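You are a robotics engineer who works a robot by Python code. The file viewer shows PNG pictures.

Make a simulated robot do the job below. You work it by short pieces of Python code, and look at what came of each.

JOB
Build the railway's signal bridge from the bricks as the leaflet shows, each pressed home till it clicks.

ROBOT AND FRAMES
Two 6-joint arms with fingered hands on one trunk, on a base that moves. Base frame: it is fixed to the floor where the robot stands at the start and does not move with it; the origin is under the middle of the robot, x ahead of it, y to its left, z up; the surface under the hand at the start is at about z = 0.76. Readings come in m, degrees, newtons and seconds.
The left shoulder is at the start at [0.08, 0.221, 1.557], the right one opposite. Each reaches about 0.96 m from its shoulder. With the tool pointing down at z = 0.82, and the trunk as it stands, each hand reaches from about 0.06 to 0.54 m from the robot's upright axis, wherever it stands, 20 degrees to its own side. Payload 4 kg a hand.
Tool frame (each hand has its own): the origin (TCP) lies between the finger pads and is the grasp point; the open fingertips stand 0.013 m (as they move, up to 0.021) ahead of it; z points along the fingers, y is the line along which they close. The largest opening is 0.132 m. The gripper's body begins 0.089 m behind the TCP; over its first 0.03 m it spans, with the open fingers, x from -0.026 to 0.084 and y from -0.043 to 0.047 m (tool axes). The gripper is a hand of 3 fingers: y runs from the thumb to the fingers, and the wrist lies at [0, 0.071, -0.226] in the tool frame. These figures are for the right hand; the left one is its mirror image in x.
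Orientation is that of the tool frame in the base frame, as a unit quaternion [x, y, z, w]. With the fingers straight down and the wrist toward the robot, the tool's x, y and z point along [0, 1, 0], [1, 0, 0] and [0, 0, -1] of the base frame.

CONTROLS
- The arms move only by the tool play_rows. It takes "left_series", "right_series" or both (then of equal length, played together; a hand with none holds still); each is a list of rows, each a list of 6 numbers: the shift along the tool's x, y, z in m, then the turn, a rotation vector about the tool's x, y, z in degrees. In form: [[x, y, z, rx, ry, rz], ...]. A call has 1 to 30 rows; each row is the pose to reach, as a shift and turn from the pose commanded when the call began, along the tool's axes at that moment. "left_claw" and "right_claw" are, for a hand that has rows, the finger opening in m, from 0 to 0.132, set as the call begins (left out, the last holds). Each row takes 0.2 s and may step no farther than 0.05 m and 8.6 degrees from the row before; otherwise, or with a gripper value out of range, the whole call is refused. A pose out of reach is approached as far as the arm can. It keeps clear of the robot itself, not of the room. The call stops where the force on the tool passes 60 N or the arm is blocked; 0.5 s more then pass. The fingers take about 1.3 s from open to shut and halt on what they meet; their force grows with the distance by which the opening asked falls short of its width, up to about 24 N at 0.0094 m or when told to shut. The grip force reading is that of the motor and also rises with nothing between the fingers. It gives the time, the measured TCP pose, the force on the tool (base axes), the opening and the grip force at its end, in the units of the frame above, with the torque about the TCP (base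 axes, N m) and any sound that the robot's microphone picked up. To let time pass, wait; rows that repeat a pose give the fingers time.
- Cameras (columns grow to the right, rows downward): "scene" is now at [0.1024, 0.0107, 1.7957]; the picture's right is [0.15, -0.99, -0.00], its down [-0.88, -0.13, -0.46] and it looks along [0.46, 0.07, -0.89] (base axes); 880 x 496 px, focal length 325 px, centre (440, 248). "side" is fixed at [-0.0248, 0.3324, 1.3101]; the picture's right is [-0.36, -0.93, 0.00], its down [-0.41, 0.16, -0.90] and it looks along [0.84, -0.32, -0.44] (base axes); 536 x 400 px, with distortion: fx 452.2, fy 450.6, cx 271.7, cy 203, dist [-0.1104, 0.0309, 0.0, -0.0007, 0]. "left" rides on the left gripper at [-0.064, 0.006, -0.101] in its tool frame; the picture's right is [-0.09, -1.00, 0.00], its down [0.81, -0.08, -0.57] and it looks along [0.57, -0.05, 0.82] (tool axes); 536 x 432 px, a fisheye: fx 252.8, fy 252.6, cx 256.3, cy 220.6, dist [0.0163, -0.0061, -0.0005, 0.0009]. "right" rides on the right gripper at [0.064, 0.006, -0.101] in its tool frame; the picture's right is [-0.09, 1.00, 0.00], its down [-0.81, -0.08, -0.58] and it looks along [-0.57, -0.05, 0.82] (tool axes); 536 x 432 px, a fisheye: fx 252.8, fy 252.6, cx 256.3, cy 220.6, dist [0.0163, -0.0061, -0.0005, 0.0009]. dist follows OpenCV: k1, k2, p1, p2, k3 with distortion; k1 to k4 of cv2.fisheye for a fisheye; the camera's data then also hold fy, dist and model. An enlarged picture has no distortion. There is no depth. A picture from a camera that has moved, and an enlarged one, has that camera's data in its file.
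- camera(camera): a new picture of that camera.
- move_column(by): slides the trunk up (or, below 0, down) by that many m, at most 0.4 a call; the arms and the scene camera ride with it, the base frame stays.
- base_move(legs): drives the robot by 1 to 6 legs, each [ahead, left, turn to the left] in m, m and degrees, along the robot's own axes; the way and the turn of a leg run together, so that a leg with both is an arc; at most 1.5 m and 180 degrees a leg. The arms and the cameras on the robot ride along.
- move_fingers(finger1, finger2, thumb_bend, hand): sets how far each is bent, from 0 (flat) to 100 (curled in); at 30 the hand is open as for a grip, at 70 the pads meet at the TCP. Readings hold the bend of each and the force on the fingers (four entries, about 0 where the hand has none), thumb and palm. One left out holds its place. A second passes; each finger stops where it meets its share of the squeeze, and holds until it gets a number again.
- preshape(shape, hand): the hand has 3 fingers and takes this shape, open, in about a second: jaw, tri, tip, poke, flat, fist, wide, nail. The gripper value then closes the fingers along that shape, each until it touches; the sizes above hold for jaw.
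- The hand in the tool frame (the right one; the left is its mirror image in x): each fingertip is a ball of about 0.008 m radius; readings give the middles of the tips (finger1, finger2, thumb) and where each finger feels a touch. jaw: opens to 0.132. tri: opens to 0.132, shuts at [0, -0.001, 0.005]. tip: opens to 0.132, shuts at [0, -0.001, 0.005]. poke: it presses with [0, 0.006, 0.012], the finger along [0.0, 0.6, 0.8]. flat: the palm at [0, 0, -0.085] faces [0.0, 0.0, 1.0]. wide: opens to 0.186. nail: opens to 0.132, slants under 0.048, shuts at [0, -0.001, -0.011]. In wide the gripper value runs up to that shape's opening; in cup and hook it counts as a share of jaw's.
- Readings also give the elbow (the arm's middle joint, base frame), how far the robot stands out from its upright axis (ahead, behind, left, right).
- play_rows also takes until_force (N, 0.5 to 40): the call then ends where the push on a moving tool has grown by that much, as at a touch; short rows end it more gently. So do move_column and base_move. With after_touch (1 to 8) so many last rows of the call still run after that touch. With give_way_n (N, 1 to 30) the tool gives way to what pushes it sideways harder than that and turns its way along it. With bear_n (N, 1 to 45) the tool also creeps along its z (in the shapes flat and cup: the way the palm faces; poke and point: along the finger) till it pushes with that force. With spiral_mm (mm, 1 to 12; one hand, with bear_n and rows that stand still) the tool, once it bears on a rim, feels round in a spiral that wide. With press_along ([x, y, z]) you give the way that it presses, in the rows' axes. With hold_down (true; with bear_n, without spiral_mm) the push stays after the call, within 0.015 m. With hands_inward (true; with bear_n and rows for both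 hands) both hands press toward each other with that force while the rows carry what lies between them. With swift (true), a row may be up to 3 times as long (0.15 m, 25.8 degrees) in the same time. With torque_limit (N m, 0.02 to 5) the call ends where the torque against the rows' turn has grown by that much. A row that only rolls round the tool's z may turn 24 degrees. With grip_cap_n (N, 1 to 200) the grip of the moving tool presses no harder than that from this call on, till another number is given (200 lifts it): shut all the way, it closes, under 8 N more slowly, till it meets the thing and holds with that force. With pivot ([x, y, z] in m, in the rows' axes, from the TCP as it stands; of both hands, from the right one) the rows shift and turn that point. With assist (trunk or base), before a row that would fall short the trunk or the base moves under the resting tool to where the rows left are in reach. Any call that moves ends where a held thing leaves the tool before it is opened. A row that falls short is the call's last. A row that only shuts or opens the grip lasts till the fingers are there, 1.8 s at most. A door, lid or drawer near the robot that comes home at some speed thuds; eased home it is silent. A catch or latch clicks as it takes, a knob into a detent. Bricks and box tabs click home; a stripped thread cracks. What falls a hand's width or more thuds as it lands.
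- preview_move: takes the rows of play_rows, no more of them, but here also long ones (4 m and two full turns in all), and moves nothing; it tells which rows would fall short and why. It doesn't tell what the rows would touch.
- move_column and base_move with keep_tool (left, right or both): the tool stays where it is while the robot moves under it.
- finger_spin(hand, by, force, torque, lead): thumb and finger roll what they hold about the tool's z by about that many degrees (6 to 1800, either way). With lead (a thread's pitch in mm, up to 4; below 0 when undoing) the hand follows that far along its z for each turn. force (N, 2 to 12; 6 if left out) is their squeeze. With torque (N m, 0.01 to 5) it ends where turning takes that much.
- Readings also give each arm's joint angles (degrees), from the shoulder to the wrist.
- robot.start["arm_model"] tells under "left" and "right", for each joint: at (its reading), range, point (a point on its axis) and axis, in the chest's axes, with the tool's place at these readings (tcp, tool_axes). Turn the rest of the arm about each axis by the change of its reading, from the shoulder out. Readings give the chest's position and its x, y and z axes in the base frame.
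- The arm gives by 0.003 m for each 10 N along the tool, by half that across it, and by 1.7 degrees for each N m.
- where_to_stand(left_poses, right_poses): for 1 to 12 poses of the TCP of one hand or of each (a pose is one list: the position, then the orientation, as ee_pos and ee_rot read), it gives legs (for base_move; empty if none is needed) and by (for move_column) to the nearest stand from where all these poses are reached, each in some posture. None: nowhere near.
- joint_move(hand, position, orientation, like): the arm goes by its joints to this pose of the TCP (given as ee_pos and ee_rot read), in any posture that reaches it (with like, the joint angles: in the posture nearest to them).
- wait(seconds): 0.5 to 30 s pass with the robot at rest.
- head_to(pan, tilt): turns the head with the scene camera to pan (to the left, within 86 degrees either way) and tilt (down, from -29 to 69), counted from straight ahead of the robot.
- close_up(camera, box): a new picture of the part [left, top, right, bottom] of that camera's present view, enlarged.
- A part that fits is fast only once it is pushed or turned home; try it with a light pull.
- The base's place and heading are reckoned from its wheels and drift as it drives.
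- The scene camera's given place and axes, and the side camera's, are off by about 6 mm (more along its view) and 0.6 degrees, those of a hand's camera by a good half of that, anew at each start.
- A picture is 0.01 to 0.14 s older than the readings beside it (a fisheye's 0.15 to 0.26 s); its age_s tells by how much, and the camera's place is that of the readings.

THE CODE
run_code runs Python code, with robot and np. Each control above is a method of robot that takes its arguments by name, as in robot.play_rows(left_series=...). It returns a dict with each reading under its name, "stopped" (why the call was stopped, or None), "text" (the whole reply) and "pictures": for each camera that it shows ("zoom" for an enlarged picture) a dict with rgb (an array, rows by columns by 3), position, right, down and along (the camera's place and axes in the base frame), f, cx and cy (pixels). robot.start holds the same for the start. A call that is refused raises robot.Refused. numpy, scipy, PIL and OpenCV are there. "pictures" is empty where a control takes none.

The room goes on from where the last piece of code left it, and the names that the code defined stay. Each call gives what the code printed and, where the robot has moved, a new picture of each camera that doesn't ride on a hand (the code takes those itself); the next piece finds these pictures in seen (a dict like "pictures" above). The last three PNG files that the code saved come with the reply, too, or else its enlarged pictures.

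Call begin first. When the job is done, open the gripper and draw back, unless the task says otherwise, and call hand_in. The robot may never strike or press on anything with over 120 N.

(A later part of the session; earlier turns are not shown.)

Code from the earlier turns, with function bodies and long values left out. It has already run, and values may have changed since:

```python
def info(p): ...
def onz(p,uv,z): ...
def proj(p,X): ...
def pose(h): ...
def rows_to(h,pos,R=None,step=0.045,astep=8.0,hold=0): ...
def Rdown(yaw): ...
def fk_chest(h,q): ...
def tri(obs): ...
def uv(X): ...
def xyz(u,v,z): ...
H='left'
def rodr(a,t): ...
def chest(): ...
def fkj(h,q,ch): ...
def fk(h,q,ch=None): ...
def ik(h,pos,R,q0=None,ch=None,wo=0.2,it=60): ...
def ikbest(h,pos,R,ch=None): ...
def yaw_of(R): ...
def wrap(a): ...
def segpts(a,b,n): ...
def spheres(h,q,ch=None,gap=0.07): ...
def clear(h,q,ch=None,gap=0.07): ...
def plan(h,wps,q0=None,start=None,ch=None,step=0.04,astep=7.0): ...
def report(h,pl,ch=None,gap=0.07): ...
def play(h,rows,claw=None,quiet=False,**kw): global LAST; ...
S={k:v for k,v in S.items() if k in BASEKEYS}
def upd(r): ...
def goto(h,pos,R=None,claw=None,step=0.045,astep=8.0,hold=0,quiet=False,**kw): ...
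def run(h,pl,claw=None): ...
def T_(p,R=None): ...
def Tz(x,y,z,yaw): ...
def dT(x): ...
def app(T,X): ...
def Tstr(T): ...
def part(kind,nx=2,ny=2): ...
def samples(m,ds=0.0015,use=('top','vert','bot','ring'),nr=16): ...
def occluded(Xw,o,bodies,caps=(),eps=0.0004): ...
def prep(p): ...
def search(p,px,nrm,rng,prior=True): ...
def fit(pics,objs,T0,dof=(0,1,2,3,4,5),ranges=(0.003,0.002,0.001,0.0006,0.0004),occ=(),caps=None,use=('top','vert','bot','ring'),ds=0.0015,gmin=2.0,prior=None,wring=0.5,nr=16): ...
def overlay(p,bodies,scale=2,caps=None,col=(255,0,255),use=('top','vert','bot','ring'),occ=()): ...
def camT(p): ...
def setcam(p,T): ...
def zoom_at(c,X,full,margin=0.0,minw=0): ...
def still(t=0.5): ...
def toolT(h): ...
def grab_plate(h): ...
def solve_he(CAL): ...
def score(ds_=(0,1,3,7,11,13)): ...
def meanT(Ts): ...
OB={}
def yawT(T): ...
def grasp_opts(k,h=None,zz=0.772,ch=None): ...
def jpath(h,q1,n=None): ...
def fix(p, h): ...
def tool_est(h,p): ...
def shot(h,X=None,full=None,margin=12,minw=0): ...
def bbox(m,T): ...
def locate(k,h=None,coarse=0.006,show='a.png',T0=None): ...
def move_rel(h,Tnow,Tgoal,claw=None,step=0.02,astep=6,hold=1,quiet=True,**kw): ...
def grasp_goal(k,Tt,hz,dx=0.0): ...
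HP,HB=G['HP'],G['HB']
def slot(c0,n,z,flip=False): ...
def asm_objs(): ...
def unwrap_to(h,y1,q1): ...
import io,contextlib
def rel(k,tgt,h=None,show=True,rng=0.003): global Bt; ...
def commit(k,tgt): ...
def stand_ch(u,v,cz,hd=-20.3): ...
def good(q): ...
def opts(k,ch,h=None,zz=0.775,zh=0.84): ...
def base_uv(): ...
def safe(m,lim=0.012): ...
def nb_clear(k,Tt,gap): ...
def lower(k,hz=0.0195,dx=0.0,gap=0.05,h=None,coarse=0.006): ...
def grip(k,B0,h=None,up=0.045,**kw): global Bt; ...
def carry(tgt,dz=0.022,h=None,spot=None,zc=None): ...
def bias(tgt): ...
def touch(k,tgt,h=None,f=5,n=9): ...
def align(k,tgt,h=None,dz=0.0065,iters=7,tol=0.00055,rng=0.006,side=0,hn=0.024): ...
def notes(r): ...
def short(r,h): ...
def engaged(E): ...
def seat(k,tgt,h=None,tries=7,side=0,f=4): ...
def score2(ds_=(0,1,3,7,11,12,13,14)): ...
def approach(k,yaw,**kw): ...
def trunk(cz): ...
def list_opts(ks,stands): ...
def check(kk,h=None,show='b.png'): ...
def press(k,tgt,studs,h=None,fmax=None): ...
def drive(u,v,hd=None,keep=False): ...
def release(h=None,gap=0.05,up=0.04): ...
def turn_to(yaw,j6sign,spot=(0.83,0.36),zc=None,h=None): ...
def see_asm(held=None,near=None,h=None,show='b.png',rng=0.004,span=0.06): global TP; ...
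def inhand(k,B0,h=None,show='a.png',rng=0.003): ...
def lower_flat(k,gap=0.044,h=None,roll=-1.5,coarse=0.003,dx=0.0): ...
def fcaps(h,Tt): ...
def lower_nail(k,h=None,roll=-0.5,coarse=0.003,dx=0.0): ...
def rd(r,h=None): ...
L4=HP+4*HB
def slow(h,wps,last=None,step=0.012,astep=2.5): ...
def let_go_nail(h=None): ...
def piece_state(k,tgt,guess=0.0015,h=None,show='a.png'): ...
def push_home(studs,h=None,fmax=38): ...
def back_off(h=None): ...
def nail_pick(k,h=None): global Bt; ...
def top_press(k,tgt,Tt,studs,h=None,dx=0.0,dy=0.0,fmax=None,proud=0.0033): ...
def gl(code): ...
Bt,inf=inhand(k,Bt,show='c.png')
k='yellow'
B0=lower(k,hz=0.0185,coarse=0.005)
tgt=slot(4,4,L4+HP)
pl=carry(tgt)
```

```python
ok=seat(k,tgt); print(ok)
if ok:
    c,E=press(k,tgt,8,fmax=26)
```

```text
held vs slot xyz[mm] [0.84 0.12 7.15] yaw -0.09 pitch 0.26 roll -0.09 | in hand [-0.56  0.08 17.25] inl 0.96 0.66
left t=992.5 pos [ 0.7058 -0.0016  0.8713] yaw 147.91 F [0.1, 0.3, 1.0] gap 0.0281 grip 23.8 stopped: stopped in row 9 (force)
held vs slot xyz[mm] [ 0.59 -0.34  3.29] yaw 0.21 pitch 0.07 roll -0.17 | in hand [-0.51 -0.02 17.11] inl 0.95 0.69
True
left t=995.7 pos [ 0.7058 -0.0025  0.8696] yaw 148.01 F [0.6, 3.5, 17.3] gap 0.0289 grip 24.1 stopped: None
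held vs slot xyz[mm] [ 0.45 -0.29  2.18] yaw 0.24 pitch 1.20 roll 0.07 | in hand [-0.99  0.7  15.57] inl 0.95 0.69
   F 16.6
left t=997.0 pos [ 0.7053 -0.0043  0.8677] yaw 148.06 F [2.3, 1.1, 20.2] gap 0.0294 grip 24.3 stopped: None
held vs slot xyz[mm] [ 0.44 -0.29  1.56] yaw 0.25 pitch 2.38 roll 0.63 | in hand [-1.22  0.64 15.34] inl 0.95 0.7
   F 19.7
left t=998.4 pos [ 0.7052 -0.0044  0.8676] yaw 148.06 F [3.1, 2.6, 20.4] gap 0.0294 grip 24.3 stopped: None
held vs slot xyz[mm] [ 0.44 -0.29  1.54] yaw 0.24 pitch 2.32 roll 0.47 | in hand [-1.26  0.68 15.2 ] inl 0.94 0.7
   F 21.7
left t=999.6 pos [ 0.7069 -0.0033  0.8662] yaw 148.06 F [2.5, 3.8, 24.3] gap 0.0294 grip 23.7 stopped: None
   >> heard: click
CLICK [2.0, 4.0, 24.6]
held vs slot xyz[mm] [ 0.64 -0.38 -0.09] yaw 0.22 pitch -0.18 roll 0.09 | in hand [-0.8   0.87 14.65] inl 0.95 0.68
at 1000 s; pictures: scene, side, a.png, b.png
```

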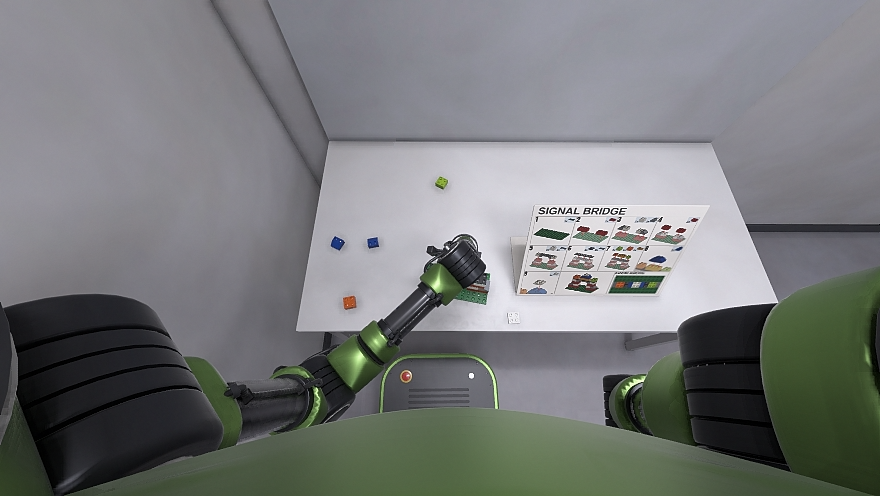

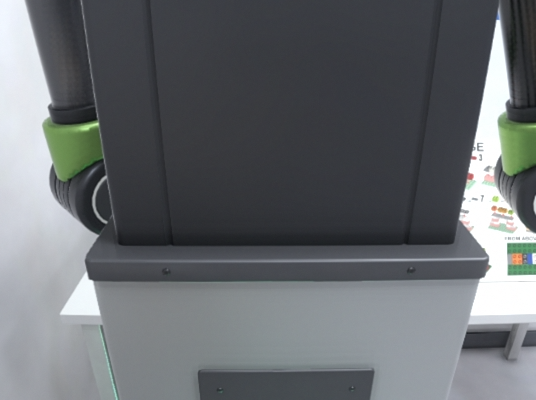

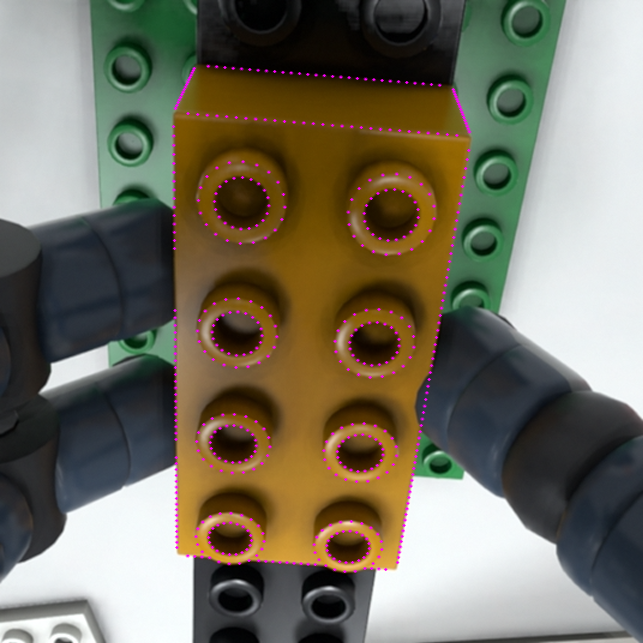

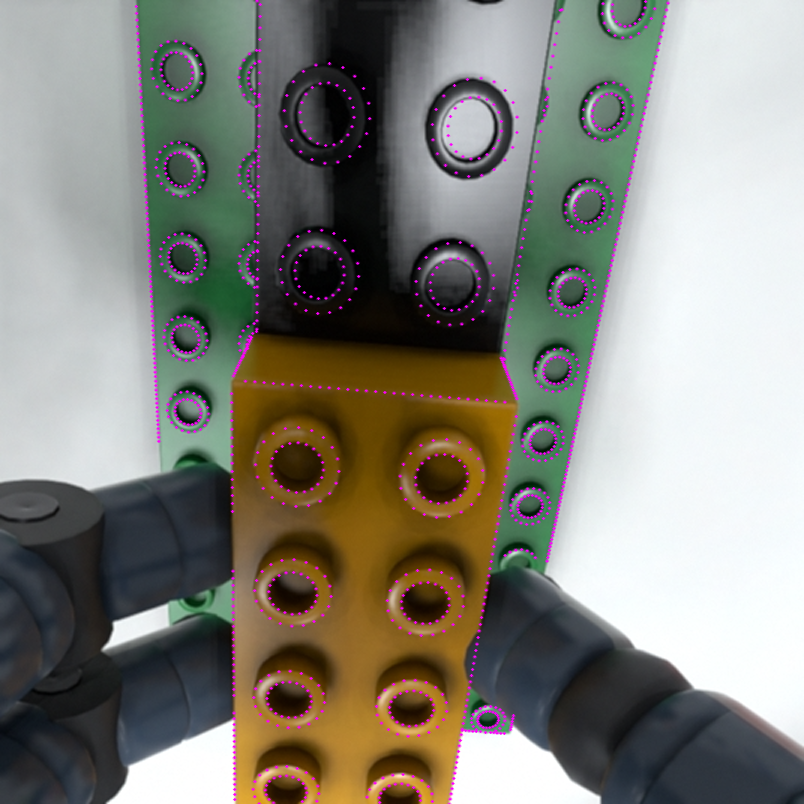

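```python
release(up=0.05); commit(k,tgt)
with contextlib.redirect_stdout(io.StringIO()): see_asm(None,tgt[:3,3],show=None)
check(k,show='c.png')
k='orange'
pl=approach(k,-98)
run(H,pl,claw=0.05); still()
B0=lower(k,hz=0.0185,coarse=0.008)
print(Tstr(B0))
```

```text
check yellow xyz[mm] [ 0.54 -0.03 -0.36] yaw 0.20 pitch -0.28 roll 0.22 0.96
plan n=21 tilt 0 dqmax 6 end err 0.0000 q [-6, -17, 0, 104, -38, -99, -74] {'leaf': (0.154, 'wrist'), 'wall': (0.227, 'upper'), 'back': (0.474, 'finger'), 'struct': (0.03, 'finger'), 'table': (0.047, 'finger')}
dyaw 114 safe True
left t=1011.5 pos [0.7541 0.3103 0.8227] yaw -98.02 F [-0.7, -0.6, -0.9] gap 0.0488 grip 0.1 stopped: None
locate orange xyz[mm] [756.51 309.16 761.98] yaw -8.25 pitch 0.00 roll 0.00 inl 0.99 rms 0.06 | in tool xyz[mm] [ 2.68  0.94 59.96] yaw 0.18 pitch 0.21 roll -179.83
neighbour (0.1373, 'bsb')
locate orange xyz[mm] [755.81 309.97 761.13] yaw -8.28 pitch 0.00 roll 0.00 inl 0.96 rms 0.056 | in tool xyz[mm] [-0.6  -1.1  38.45] yaw 0.30 pitch 0.29 roll 179.99
locate orange xyz[mm] [755.32 309.3  761.65] yaw -8.18 pitch 0.00 roll 0.00 inl 1.0 rms 0.054 | in tool xyz[mm] [-1.69  0.55 17.12] yaw 0.22 pitch -0.31 roll 179.69
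locate orange xyz[mm] [755.17 309.52 760.92] yaw -8.26 pitch 0.00 roll 0.00 inl 0.99 rms 0.058 | in tool xyz[mm] [ 0.89  0.08 19.29] yaw -0.28 pitch -0.20 roll -179.90
xyz[mm] [ 0.89  0.08 19.29] yaw -0.28 pitch -0.20 roll -179.90
at 1016 s; pictures: scene, side, c.png, a.png, b.png
```

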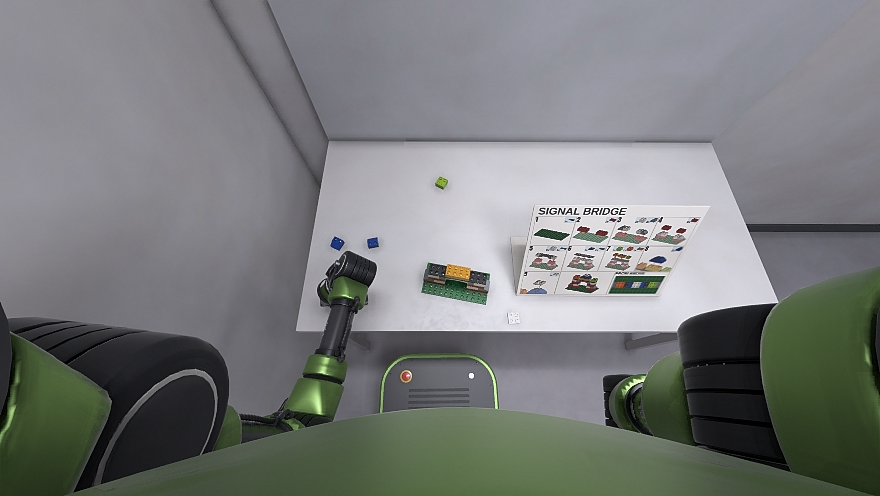

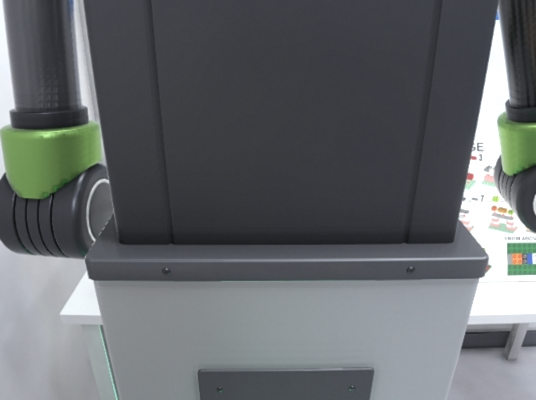

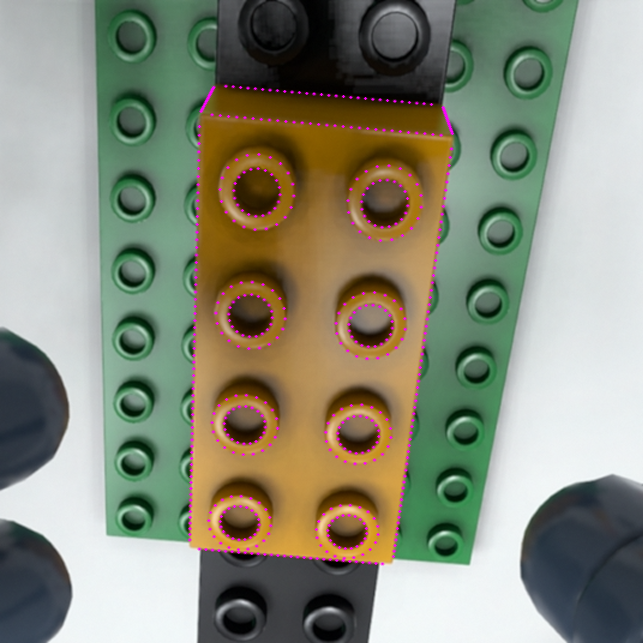

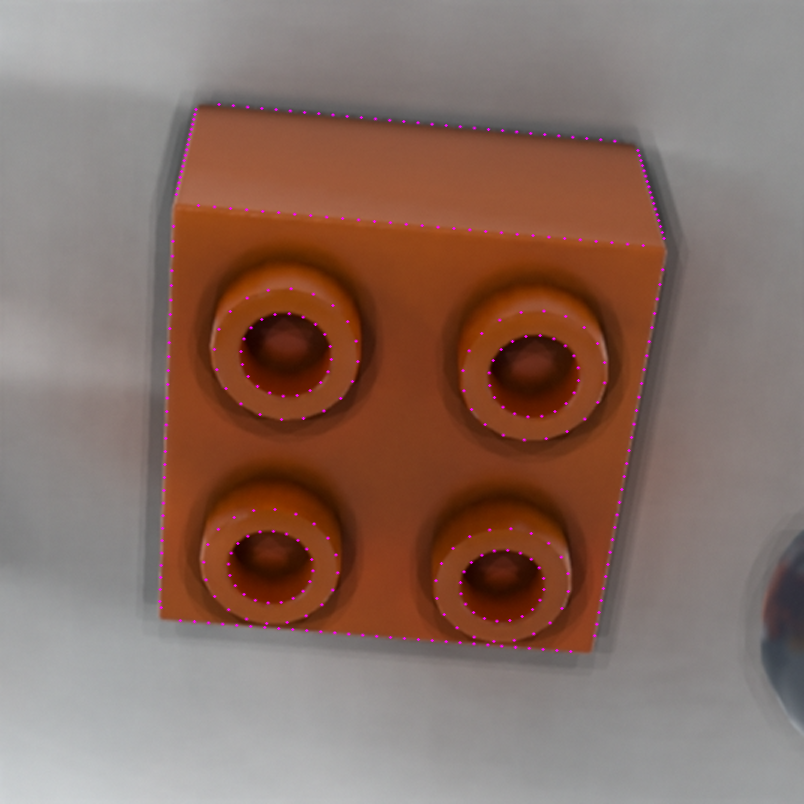

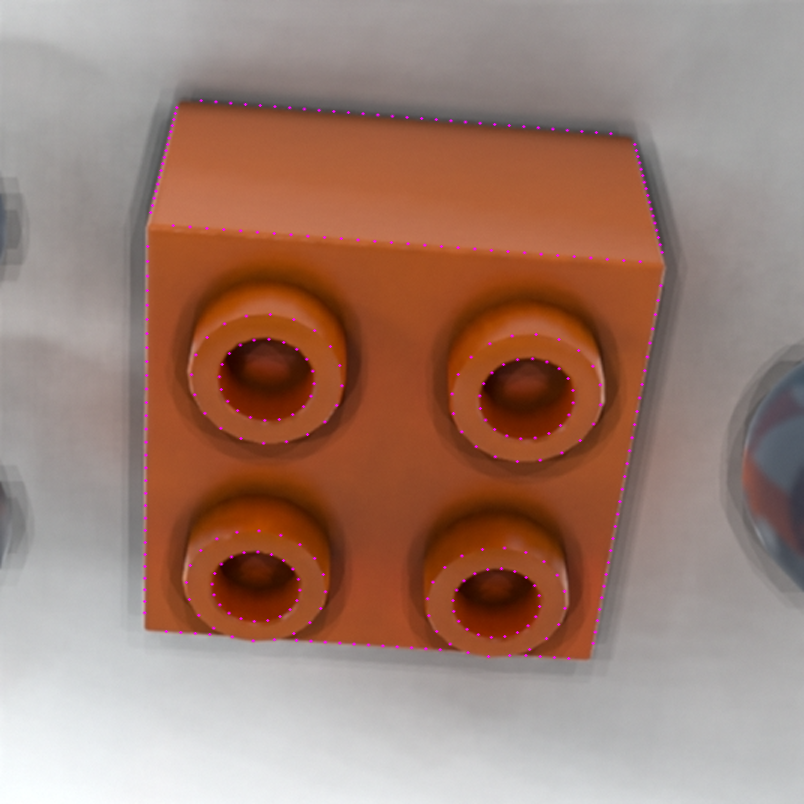

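```python
grip(k,B0)
tgt=slot(1,2,L4+HP)
pl=carry(tgt,dz=0.028); run(H,pl); still()
E=align(k,tgt,tol=0.0007)
```

```text
left t=1018.1 pos [0.755  0.3087 0.7792] yaw -98.49 F [-0.1, 0.6, -0.3] gap 0.0283 grip 24.3 stopped: None
left t=1019.3 pos [0.7538 0.3083 0.8243] yaw -98.49 F [-0.9, 0.6, 0.2] gap 0.0283 grip 24.3 stopped: None
in hand xyz[mm] [ 1.37  0.8  18.16] yaw 0.32 pitch 0.48 roll -178.07 inl 0.98 rms 0.068 sd [0.12 0.13 0.19 0.37 0.19 0.22]
plan n=20 tilt 1 dqmax 6 end err 0.0000 q [-37, -8, 0, 114, -17, -70, -154] {'leaf': (0.208, 'wrist'), 'wall': (0.228, 'upper'), 'back': (0.461, 'finger'), 'struct': (0.04, 'finger'), 'table': (0.084, 'finger')}
dyaw -113 safe True
left t=1024.5 pos [0.7428 0.0538 0.8979] yaw 148.67 F [0.2, 0.1, -0.5] gap 0.0283 grip 24.1 stopped: None
held vs slot xyz[mm] [-0.04  1.1  29.3 ] yaw 0.18 pitch 0.05 roll 0.19 | in hand [ 1.18  0.53 17.87] inl 0.96 0.71
held vs slot xyz[mm] [-0.06 -1.52 10.36] yaw 0.13 pitch 0.57 roll -1.35 | in hand [ 1.    0.26 17.94] inl 0.98 0.75
held vs slot xyz[mm] [0.21 0.07 6.85] yaw 0.21 pitch 0.14 roll -0.14 | in hand [ 1.04  0.26 17.9 ] inl 0.98 0.66
at 1028 s; pictures: scene, side, c.png, a.png, b.png
```

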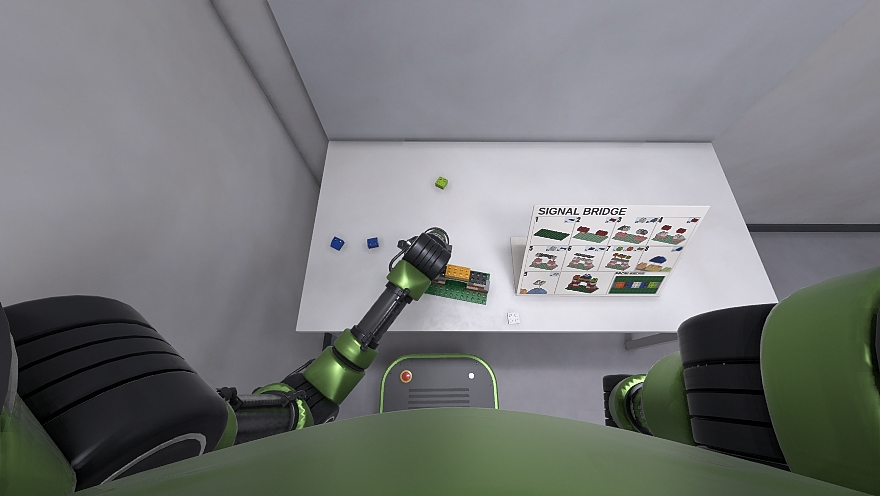

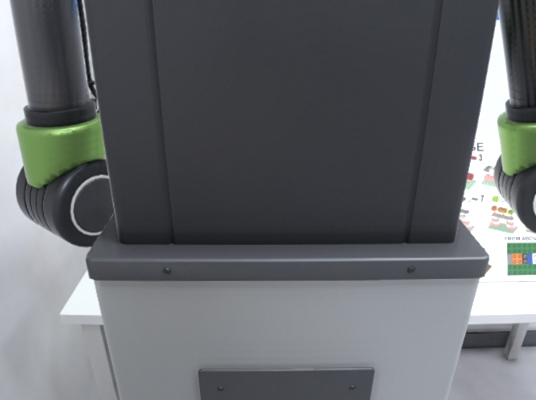

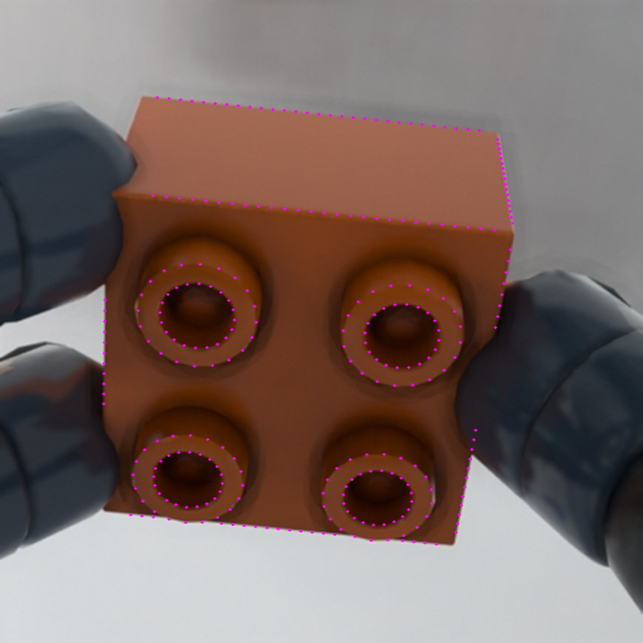

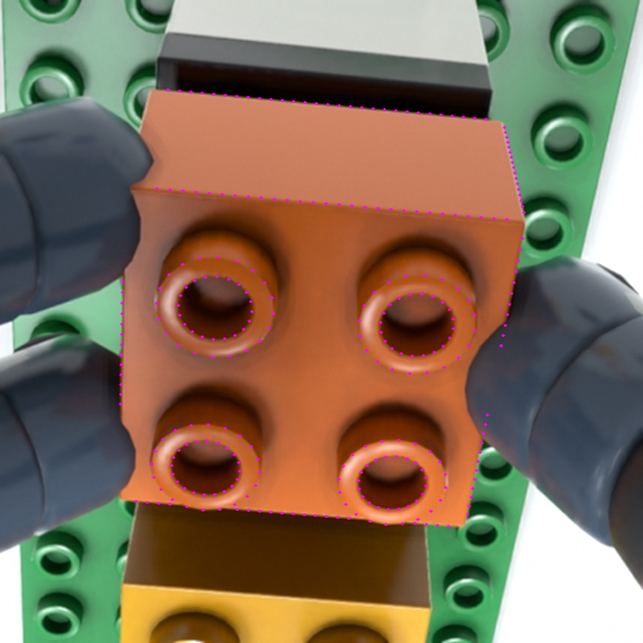

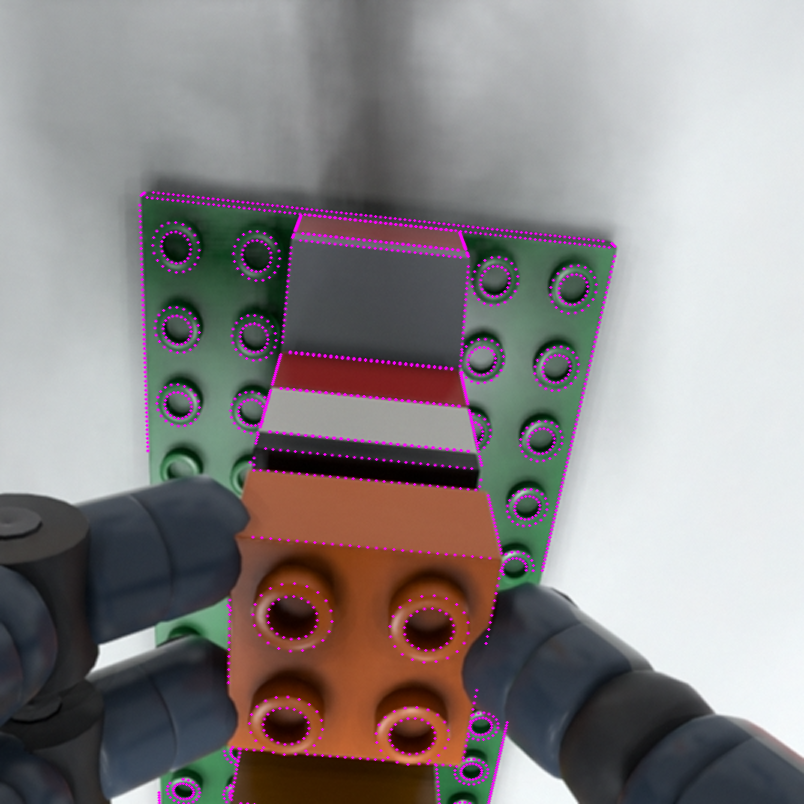

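```python
ok=seat(k,tgt); print(ok)
if ok:
    c,E=press(k,tgt,4,fmax=24)
    if c and abs(E[2,3])<0.001:
        release(up=0.05); commit(k,tgt)
        with contextlib.redirect_stdout(io.StringIO()): see_asm(None,tgt[:3,3],show=None)
        check(k,show='c.png')
```

```text
held vs slot xyz[mm] [0.21 0.04 6.86] yaw 0.20 pitch 0.14 roll -0.15 | in hand [ 1.04  0.26 17.89] inl 0.98 0.67
left t=1030.3 pos [0.7409 0.0519 0.8719] yaw 148.82 F [-1.0, 0.0, 1.0] gap 0.0283 grip 24.3 stopped: stopped in row 9 (force)
held vs slot xyz[mm] [ 0.23 -0.26  2.92] yaw 0.25 pitch -0.39 roll -0.29 | in hand [ 1.16  0.23 17.76] inl 0.96 0.68
True
left t=1032.6 pos [0.7424 0.0539 0.87  ] yaw 148.82 F [-0.6, -0.4, 9.5] gap 0.0282 grip 24.1 stopped: None
held vs slot xyz[mm] [ 0.32 -0.36  1.13] yaw 0.25 pitch -0.97 roll -0.30 | in hand [ 1.39  0.2  17.18] inl 0.96 0.62
   F 9.2
left t=1033.8 pos [0.7422 0.0529 0.8691] yaw 148.82 F [-1.4, 1.7, 14.3] gap 0.0284 grip 23.5 stopped: None
   >> heard: click
CLICK [-1.6, 2.5, 14.2]
held vs slot xyz[mm] [ 0.16 -0.18 -0.15] yaw 0.21 pitch -0.48 roll 0.32 | in hand [ 1.1   0.54 16.7 ] inl 0.99 0.71
check orange xyz[mm] [ 0.12 -0.23  0.37] yaw 0.13 pitch -0.50 roll 0.22 1.0
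at 1040 s; pictures: scene, side, a.png, b.png, c.png
```

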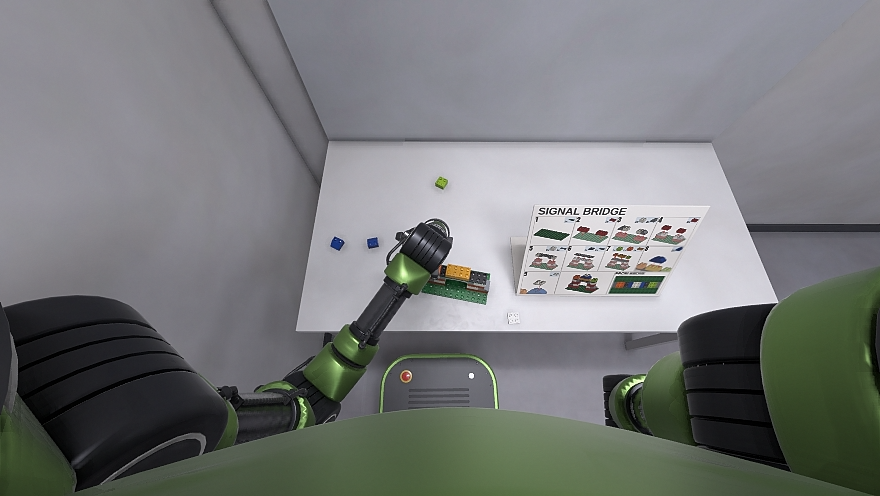

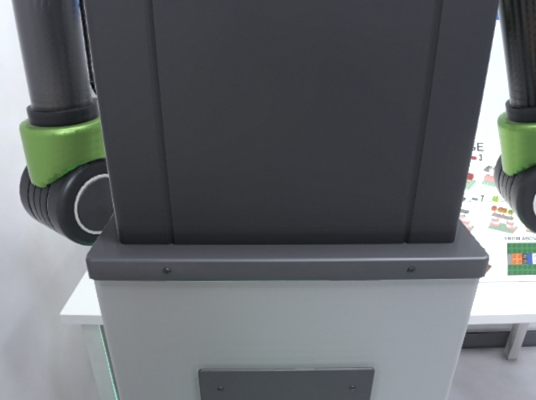

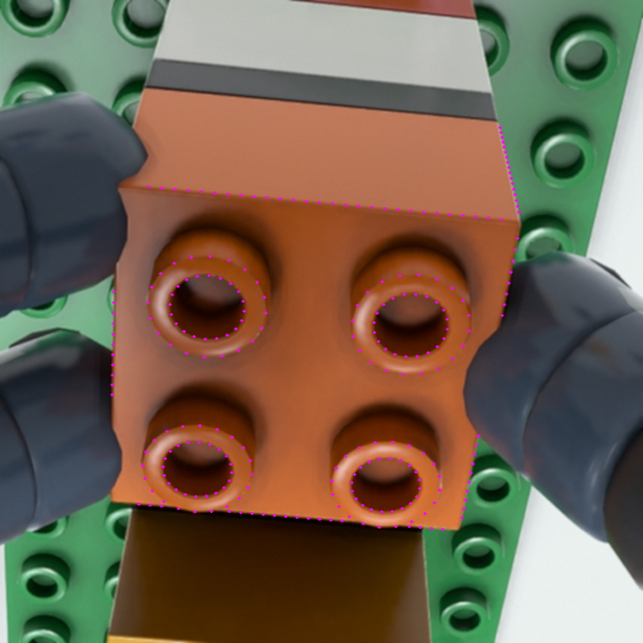

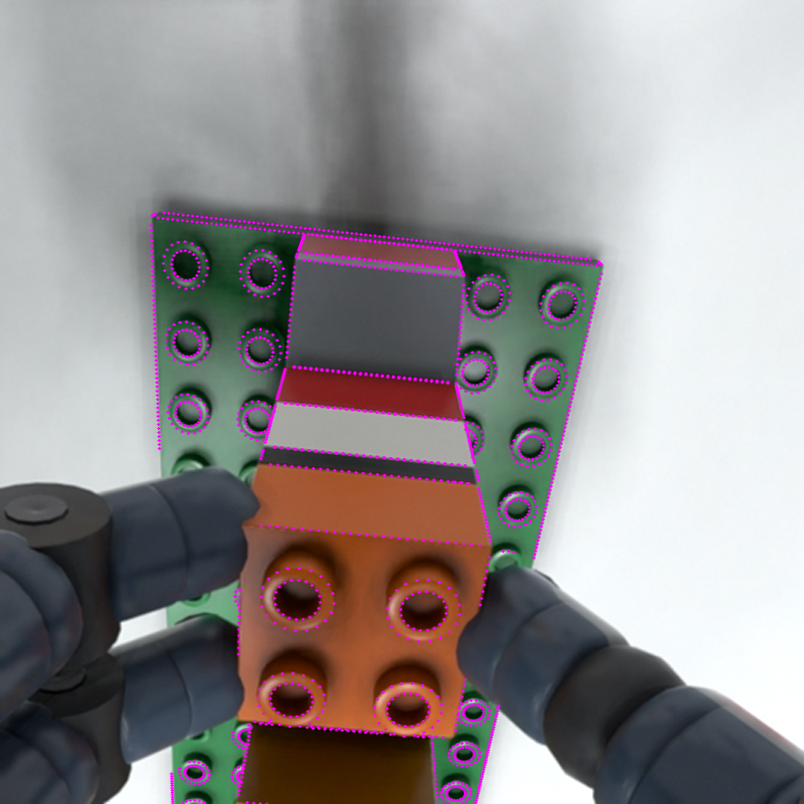

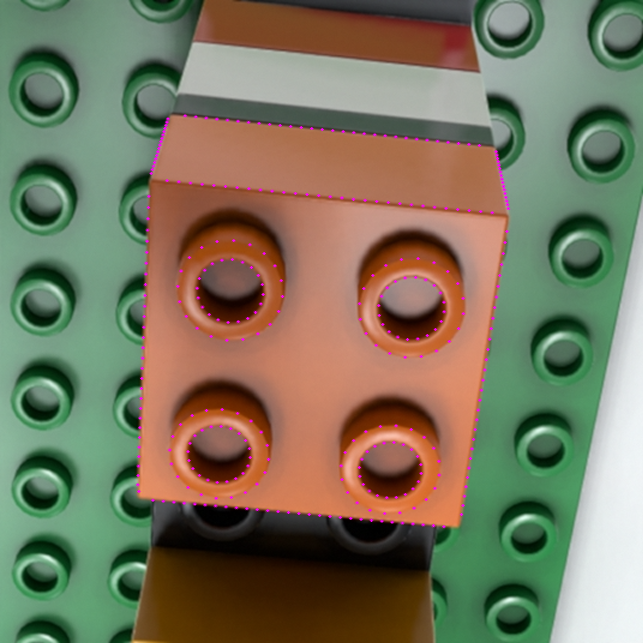

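```python
list_opts(['lime'],[(0.44,0.28,1.42),(0.44,0.28,1.38),(0.42,0.28,1.38),(0.44,0.20,1.42),(0.44,0.20,1.38),(0.44,0.14,1.42),(0.44,0.34,1.40)])
```

```text
stand 0.44 0.28 1.420
    lime ['y40 j6 69 p-87 e40 m0.077', 'y-140 j6 -82 p-80 e48 m0.116']
stand 0.44 0.28 1.380
    lime ['y40 j6 74 p-94 e53 m0.077', 'y-140 j6 -87 p-87 e59 m0.116']
stand 0.42 0.28 1.380
    lime ['y40 j6 72 p-92 e44 m0.077', 'y-140 j6 -87 p-84 e53 m0.116']
stand 0.44 0.20 1.420
    lime ['y40 j6 64 p-94 e46 m0.077', 'y130 j6 155 p-49 e74 m0.116', 'y-140 j6 -91 p-79 e60 m0.116']
stand 0.44 0.20 1.380
    lime ['y-140 j6 -96 p-84 e69 m0.116']
stand 0.44 0.14 1.420
    lime ['y40 j6 59 p-98 e47 m0.077', 'y130 j6 146 p-51 e75 m0.116', 'y-140 j6 -97 p-76 e65 m0.116']
stand 0.44 0.34 1.400
    lime ['y40 j6 74 p-84 e38 m0.077', 'y-140 j6 -77 p-83 e41 m0.116']
at 1040 s; pictures: none, as the robot has not moved
```

```python
p0,R=pose(H)
pl=plan(H,[(np.r_[p0[:2],0.93],0),(xyz(0.84,0.30,0.93),30)]); m=report(H,pl,gap=0.05); assert safe(m); run(H,pl); still()
drive(0.43,0.25,keep=True); trunk(1.42)
k='lime'
pl=approach(k,-140)
run(H,pl,claw=0.05); still(); print(clear(H,S['left_joint angles'],None,0.05),clear('right',S['right_joint angles']))
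T,z,inf=locate(k,coarse=0.008)
```

```text
plan n=6 tilt 0 dqmax 8 end err 0.0000 q [-30, 18, 0, 83, -30, -74, -130] {'leaf': (0.169, 'wrist'), 'wall': (0.25, 'upper'), 'back': (0.295, 'wrist'), 'struct': (0.041, 'finger'), 'table': (0.155, 'finger')}
left t=1041.6 pos [ 0.8926 -0.02    0.9294] yaw 178.54 F [0.0, -0.4, -0.2] gap 0.0502 grip 0.1 stopped: None
base [0.4314 0.2501] -19.6 None hand [0.8401 0.2983 0.9297]
chest [0.4905, 0.0757, 1.4226] hand [ 0.8917 -0.0231  0.931 ] right [ 0.323  -0.632   1.0122] None
plan n=10 tilt 0 dqmax 9 end err 0.0000 q [-26, 25, 0, 62, -40, -86, -91] {'leaf': (0.167, 'wrist'), 'wall': (0.306, 'upper'), 'back': (0.116, 'wrist'), 'struct': (0.117, 'finger'), 'table': (0.047, 'finger')}
dyaw 42 safe True
left t=1051.0 pos [ 1.0597 -0.0797  0.8185] yaw -139.54 F [0.0, 0.1, 0.3] gap 0.0502 grip 0.1 stopped: None
{'leaf': (0.172, 'fore'), 'wall': (0.306, 'upper'), 'back': (0.122, 'wrist'), 'struct': (0.151, 'upper'), 'table': (0.046, 'finger')} {'leaf': (0.19, 'upper'), 'wall': (0.748, 'upper'), 'back': (0.604, 'upper'), 'struct': (0.247, 'upper'), 'table': (0.223, 'upper')}
locate lime xyz[mm] [1052.45  -84.01  760.11] yaw -50.57 pitch 0.00 roll 0.00 inl 0.99 rms 0.085 | in tool xyz[mm] [-0.28  8.99 57.41] yaw 0.95 pitch 0.15 roll 179.97
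at 1051 s; pictures: scene, side, a.png
```

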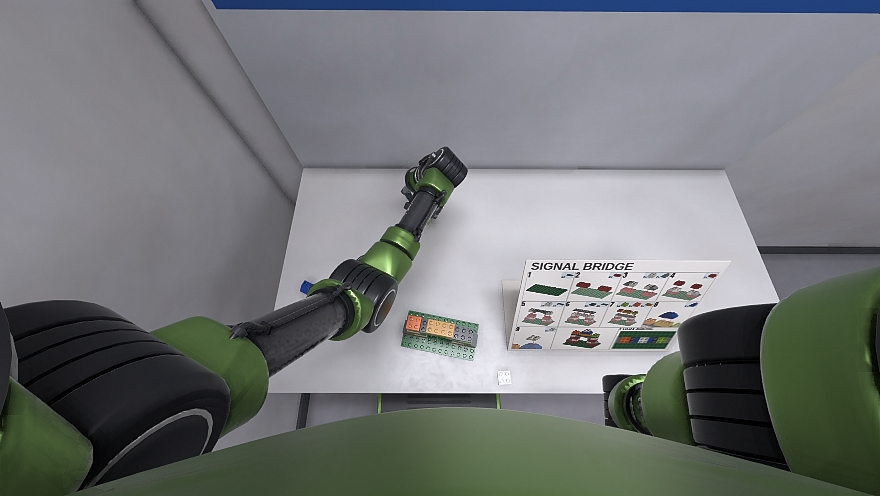

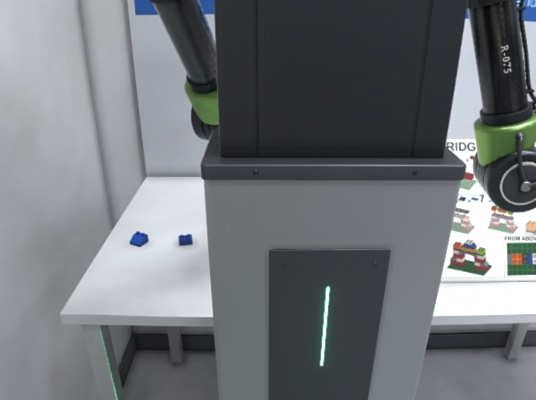

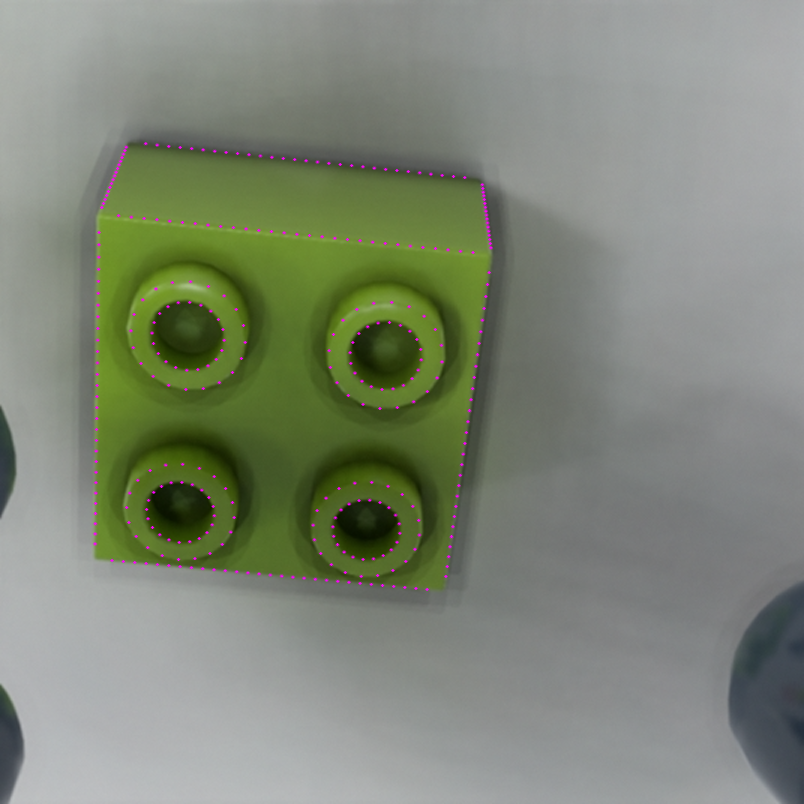

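```python
B0=lower(k,hz=0.0185,coarse=0.003)
grip(k,B0)
assert abs(Bt[2,3]-0.018)<0.003
pl=plan(H,[(xyz(0.84,0.27,0.83),-50)]); m=report(H,pl,gap=0.035); assert safe(m); run(H,pl); still()
trunk(1.48); drive(0.33,0.24,keep=True)
tgt=slot(9,2,L4+HP)
Bt,inf=inhand(k,Bt,show=None)
p0=pose(H)[0]
pl=plan(H,[(np.r_[p0[:2],0.93],0)]); report(H,pl,gap=0.035); run(H,pl); still()
pl=carry(tgt,dz=0.030)
```

```text
locate lime xyz[mm] [1052.48  -84.04  760.07] yaw -50.62 pitch 0.00 roll 0.00 inl 0.98 rms 0.081 | in tool xyz[mm] [-0.23  8.99 57.45] yaw 1.00 pitch 0.15 roll 179.97
neighbour (0.2686, 'bsb')
locate lime xyz[mm] [1052.54  -83.84  761.7 ] yaw -50.61 pitch 0.00 roll 0.00 inl 0.99 rms 0.075 | in tool xyz[mm] [-1.01  1.23 37.77] yaw -0.14 pitch 0.21 roll 179.91
locate lime xyz[mm] [1051.2   -83.51  761.96] yaw -50.44 pitch 0.00 roll 0.00 inl 1.0 rms 0.064 | in tool xyz[mm] [ 1.26  1.1  18.67] yaw -0.29 pitch -0.38 roll -179.91
locate lime xyz[mm] [1051.92  -83.69  761.84] yaw -50.43 pitch 0.00 roll 0.00 inl 0.99 rms 0.066 | in tool xyz[mm] [-0.17 -1.36 18.62] yaw 0.15 pitch 0.32 roll 179.84
left t=1058.0 pos [ 1.0525 -0.085   0.7805] yaw -140.31 F [-0.3, -0.1, 0.0] gap 0.0293 grip 23.8 stopped: None
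left t=1059.1 pos [ 1.0502 -0.0869  0.8258] yaw -140.31 F [-0.3, -0.4, 0.8] gap 0.0293 grip 24.3 stopped: None
in hand xyz[mm] [-0.16  1.69 17.95] yaw 0.51 pitch -0.30 roll -177.58 inl 0.9 rms 0.102 sd [0.12 0.13 0.19 0.37 0.22 0.24]
plan n=8 tilt 0 dqmax 6 end err 0.0000 q [-40, -6, 0, 104, -31, -72, -128] {'leaf': (0.114, 'fore'), 'wall': (0.305, 'upper'), 'back': (0.145, 'wrist'), 'struct': (0.098, 'finger'), 'table': (0.051, 'finger')}
left t=1061.7 pos [ 0.8835 -0.0506  0.8281] yaw 170.02 F [-0.8, 0.0, -0.1] gap 0.0293 grip 23.9 stopped: None
chest [0.4911, 0.076, 1.4773] hand [ 0.8823 -0.049   0.8285] right [ 0.3221 -0.6319  1.0709] None
base [0.3269 0.2374] -19.4 None hand [0.8408 0.2717 0.8286]
in hand xyz[mm] [ 0.04  1.72 18.01] yaw 0.58 pitch 0.72 roll -178.62 inl 0.99 rms 0.054 sd [0.12 0.13 0.18 0.36 0.19 0.22]
plan n=3 tilt 0 dqmax 6 end err 0.0000 q [-30, 7, 0, 97, -25, -73, -140] {'leaf': (0.131, 'wrist'), 'wall': (0.316, 'upper'), 'back': (0.294, 'finger'), 'struct': (0.104, 'finger'), 'table': (0.087, 'finger')}
left t=1069.0 pos [ 0.8851 -0.0482  0.9312] yaw 170.18 F [-0.2, 0.0, -1.8] gap 0.0292 grip 24.3 stopped: None
plan n=7 tilt 0 dqmax 5 end err 0.0000 q [-56, -9, 0, 114, -28, -76, -136] {'leaf': (0.102, 'wrist'), 'wall': (0.298, 'upper'), 'back': (0.291, 'finger'), 'struct': (0.04, 'finger'), 'table': (0.154, 'finger')}
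dyaw -21 safe True
at 1069 s; pictures: scene, side, a.png, b.png, c.png
```

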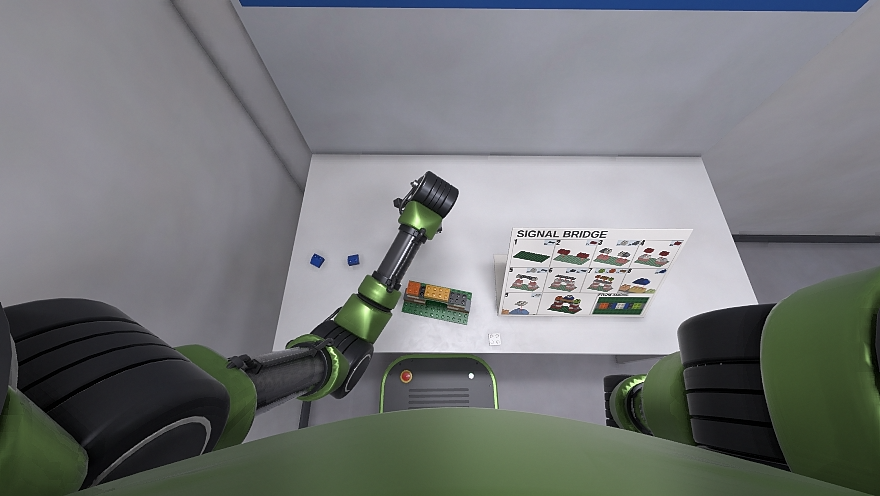

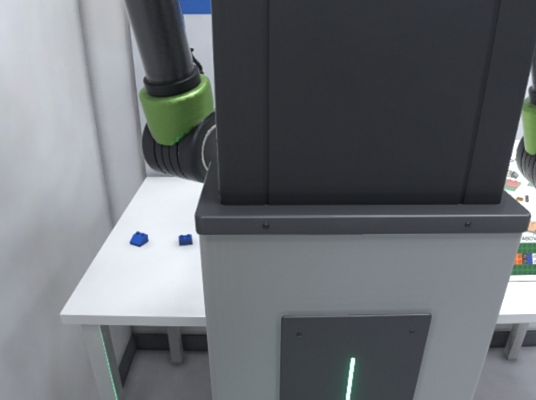

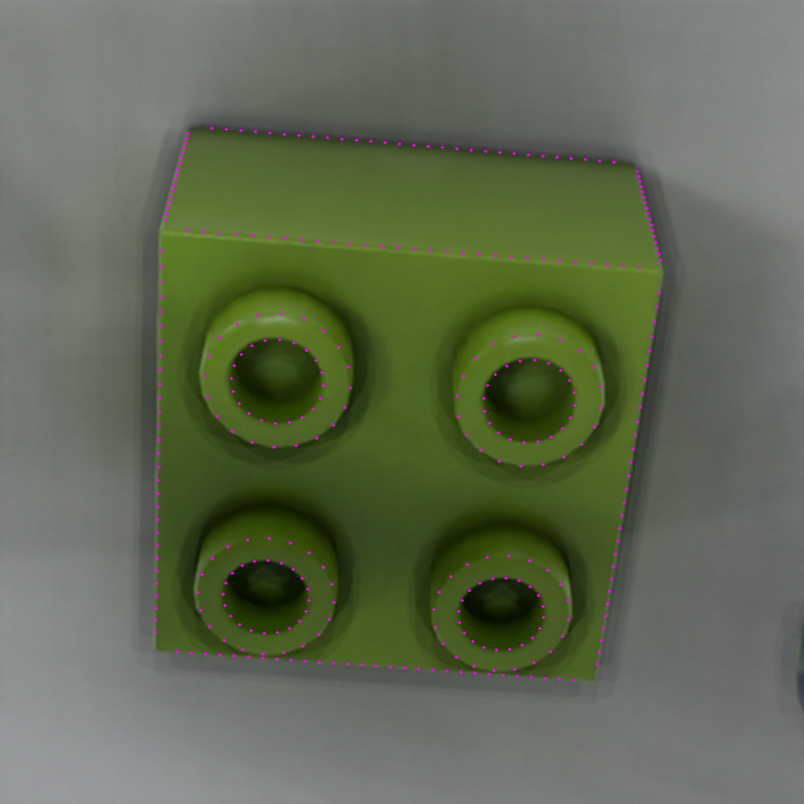

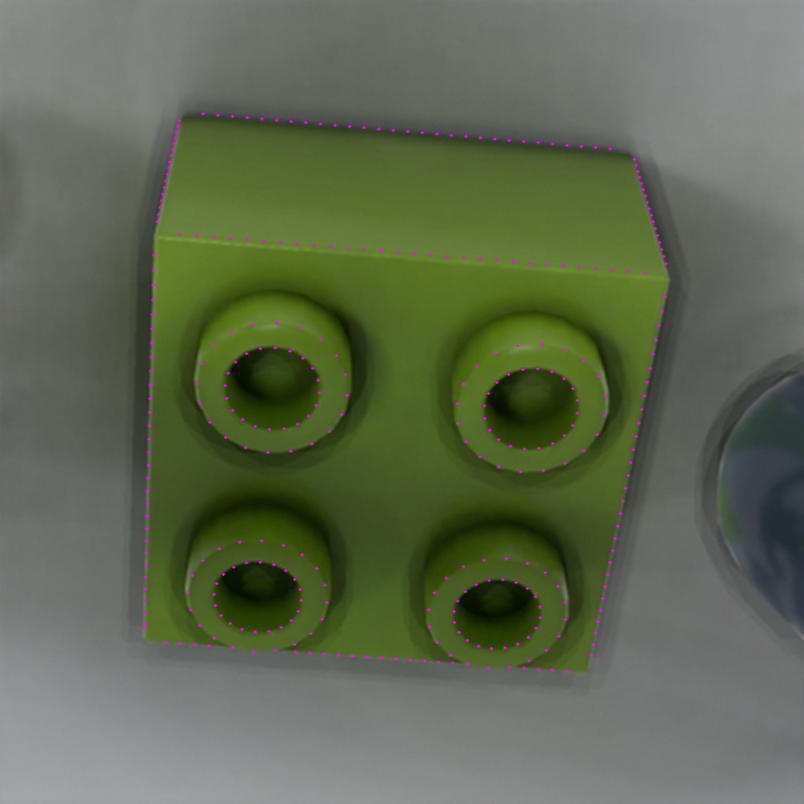

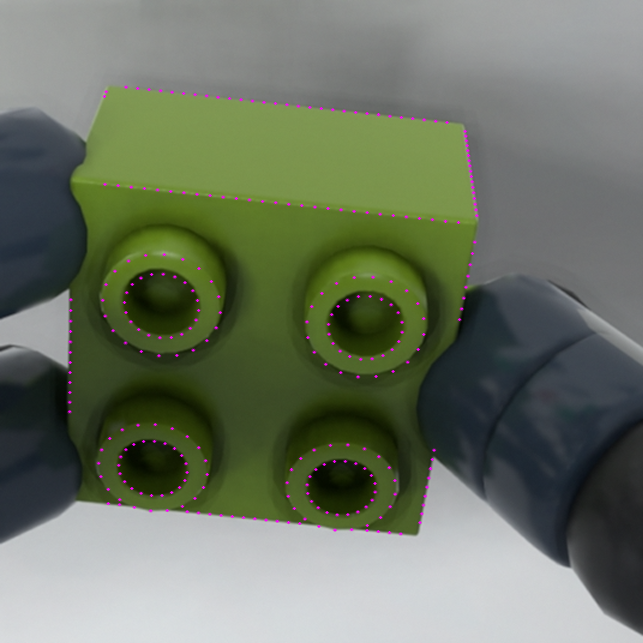

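```python
run(H,pl); still()
E=align(k,tgt,tol=0.0007)
```

```text
left t=1071.5 pos [ 0.6743 -0.0624  0.8961] yaw 148.83 F [0.9, 0.2, 0.1] gap 0.0279 grip 24.0 stopped: None
held vs slot xyz[mm] [ 3.51  0.76 27.87] yaw -0.04 pitch -0.15 roll -2.51 | in hand [ 0.01  0.87 18.13] inl 0.98 0.68
held vs slot xyz[mm] [-1.07 -0.94  9.1 ] yaw -0.14 pitch 0.15 roll -0.15 | in hand [ 0.06  0.91 18.25] inl 0.97 0.66
held vs slot xyz[mm] [-0.53 -0.45  6.72] yaw -0.07 pitch 0.02 roll 0.17 | in hand [ 0.07  1.08 18.14] inl 0.98 0.73
held vs slot xyz[mm] [0.36 0.07 6.41] yaw -0.01 pitch 0.07 roll 0.51 | in hand [ 0.06  1.02 18.12] inl 0.98 0.63
at 1076 s; pictures: scene, side, a.png, b.png
```

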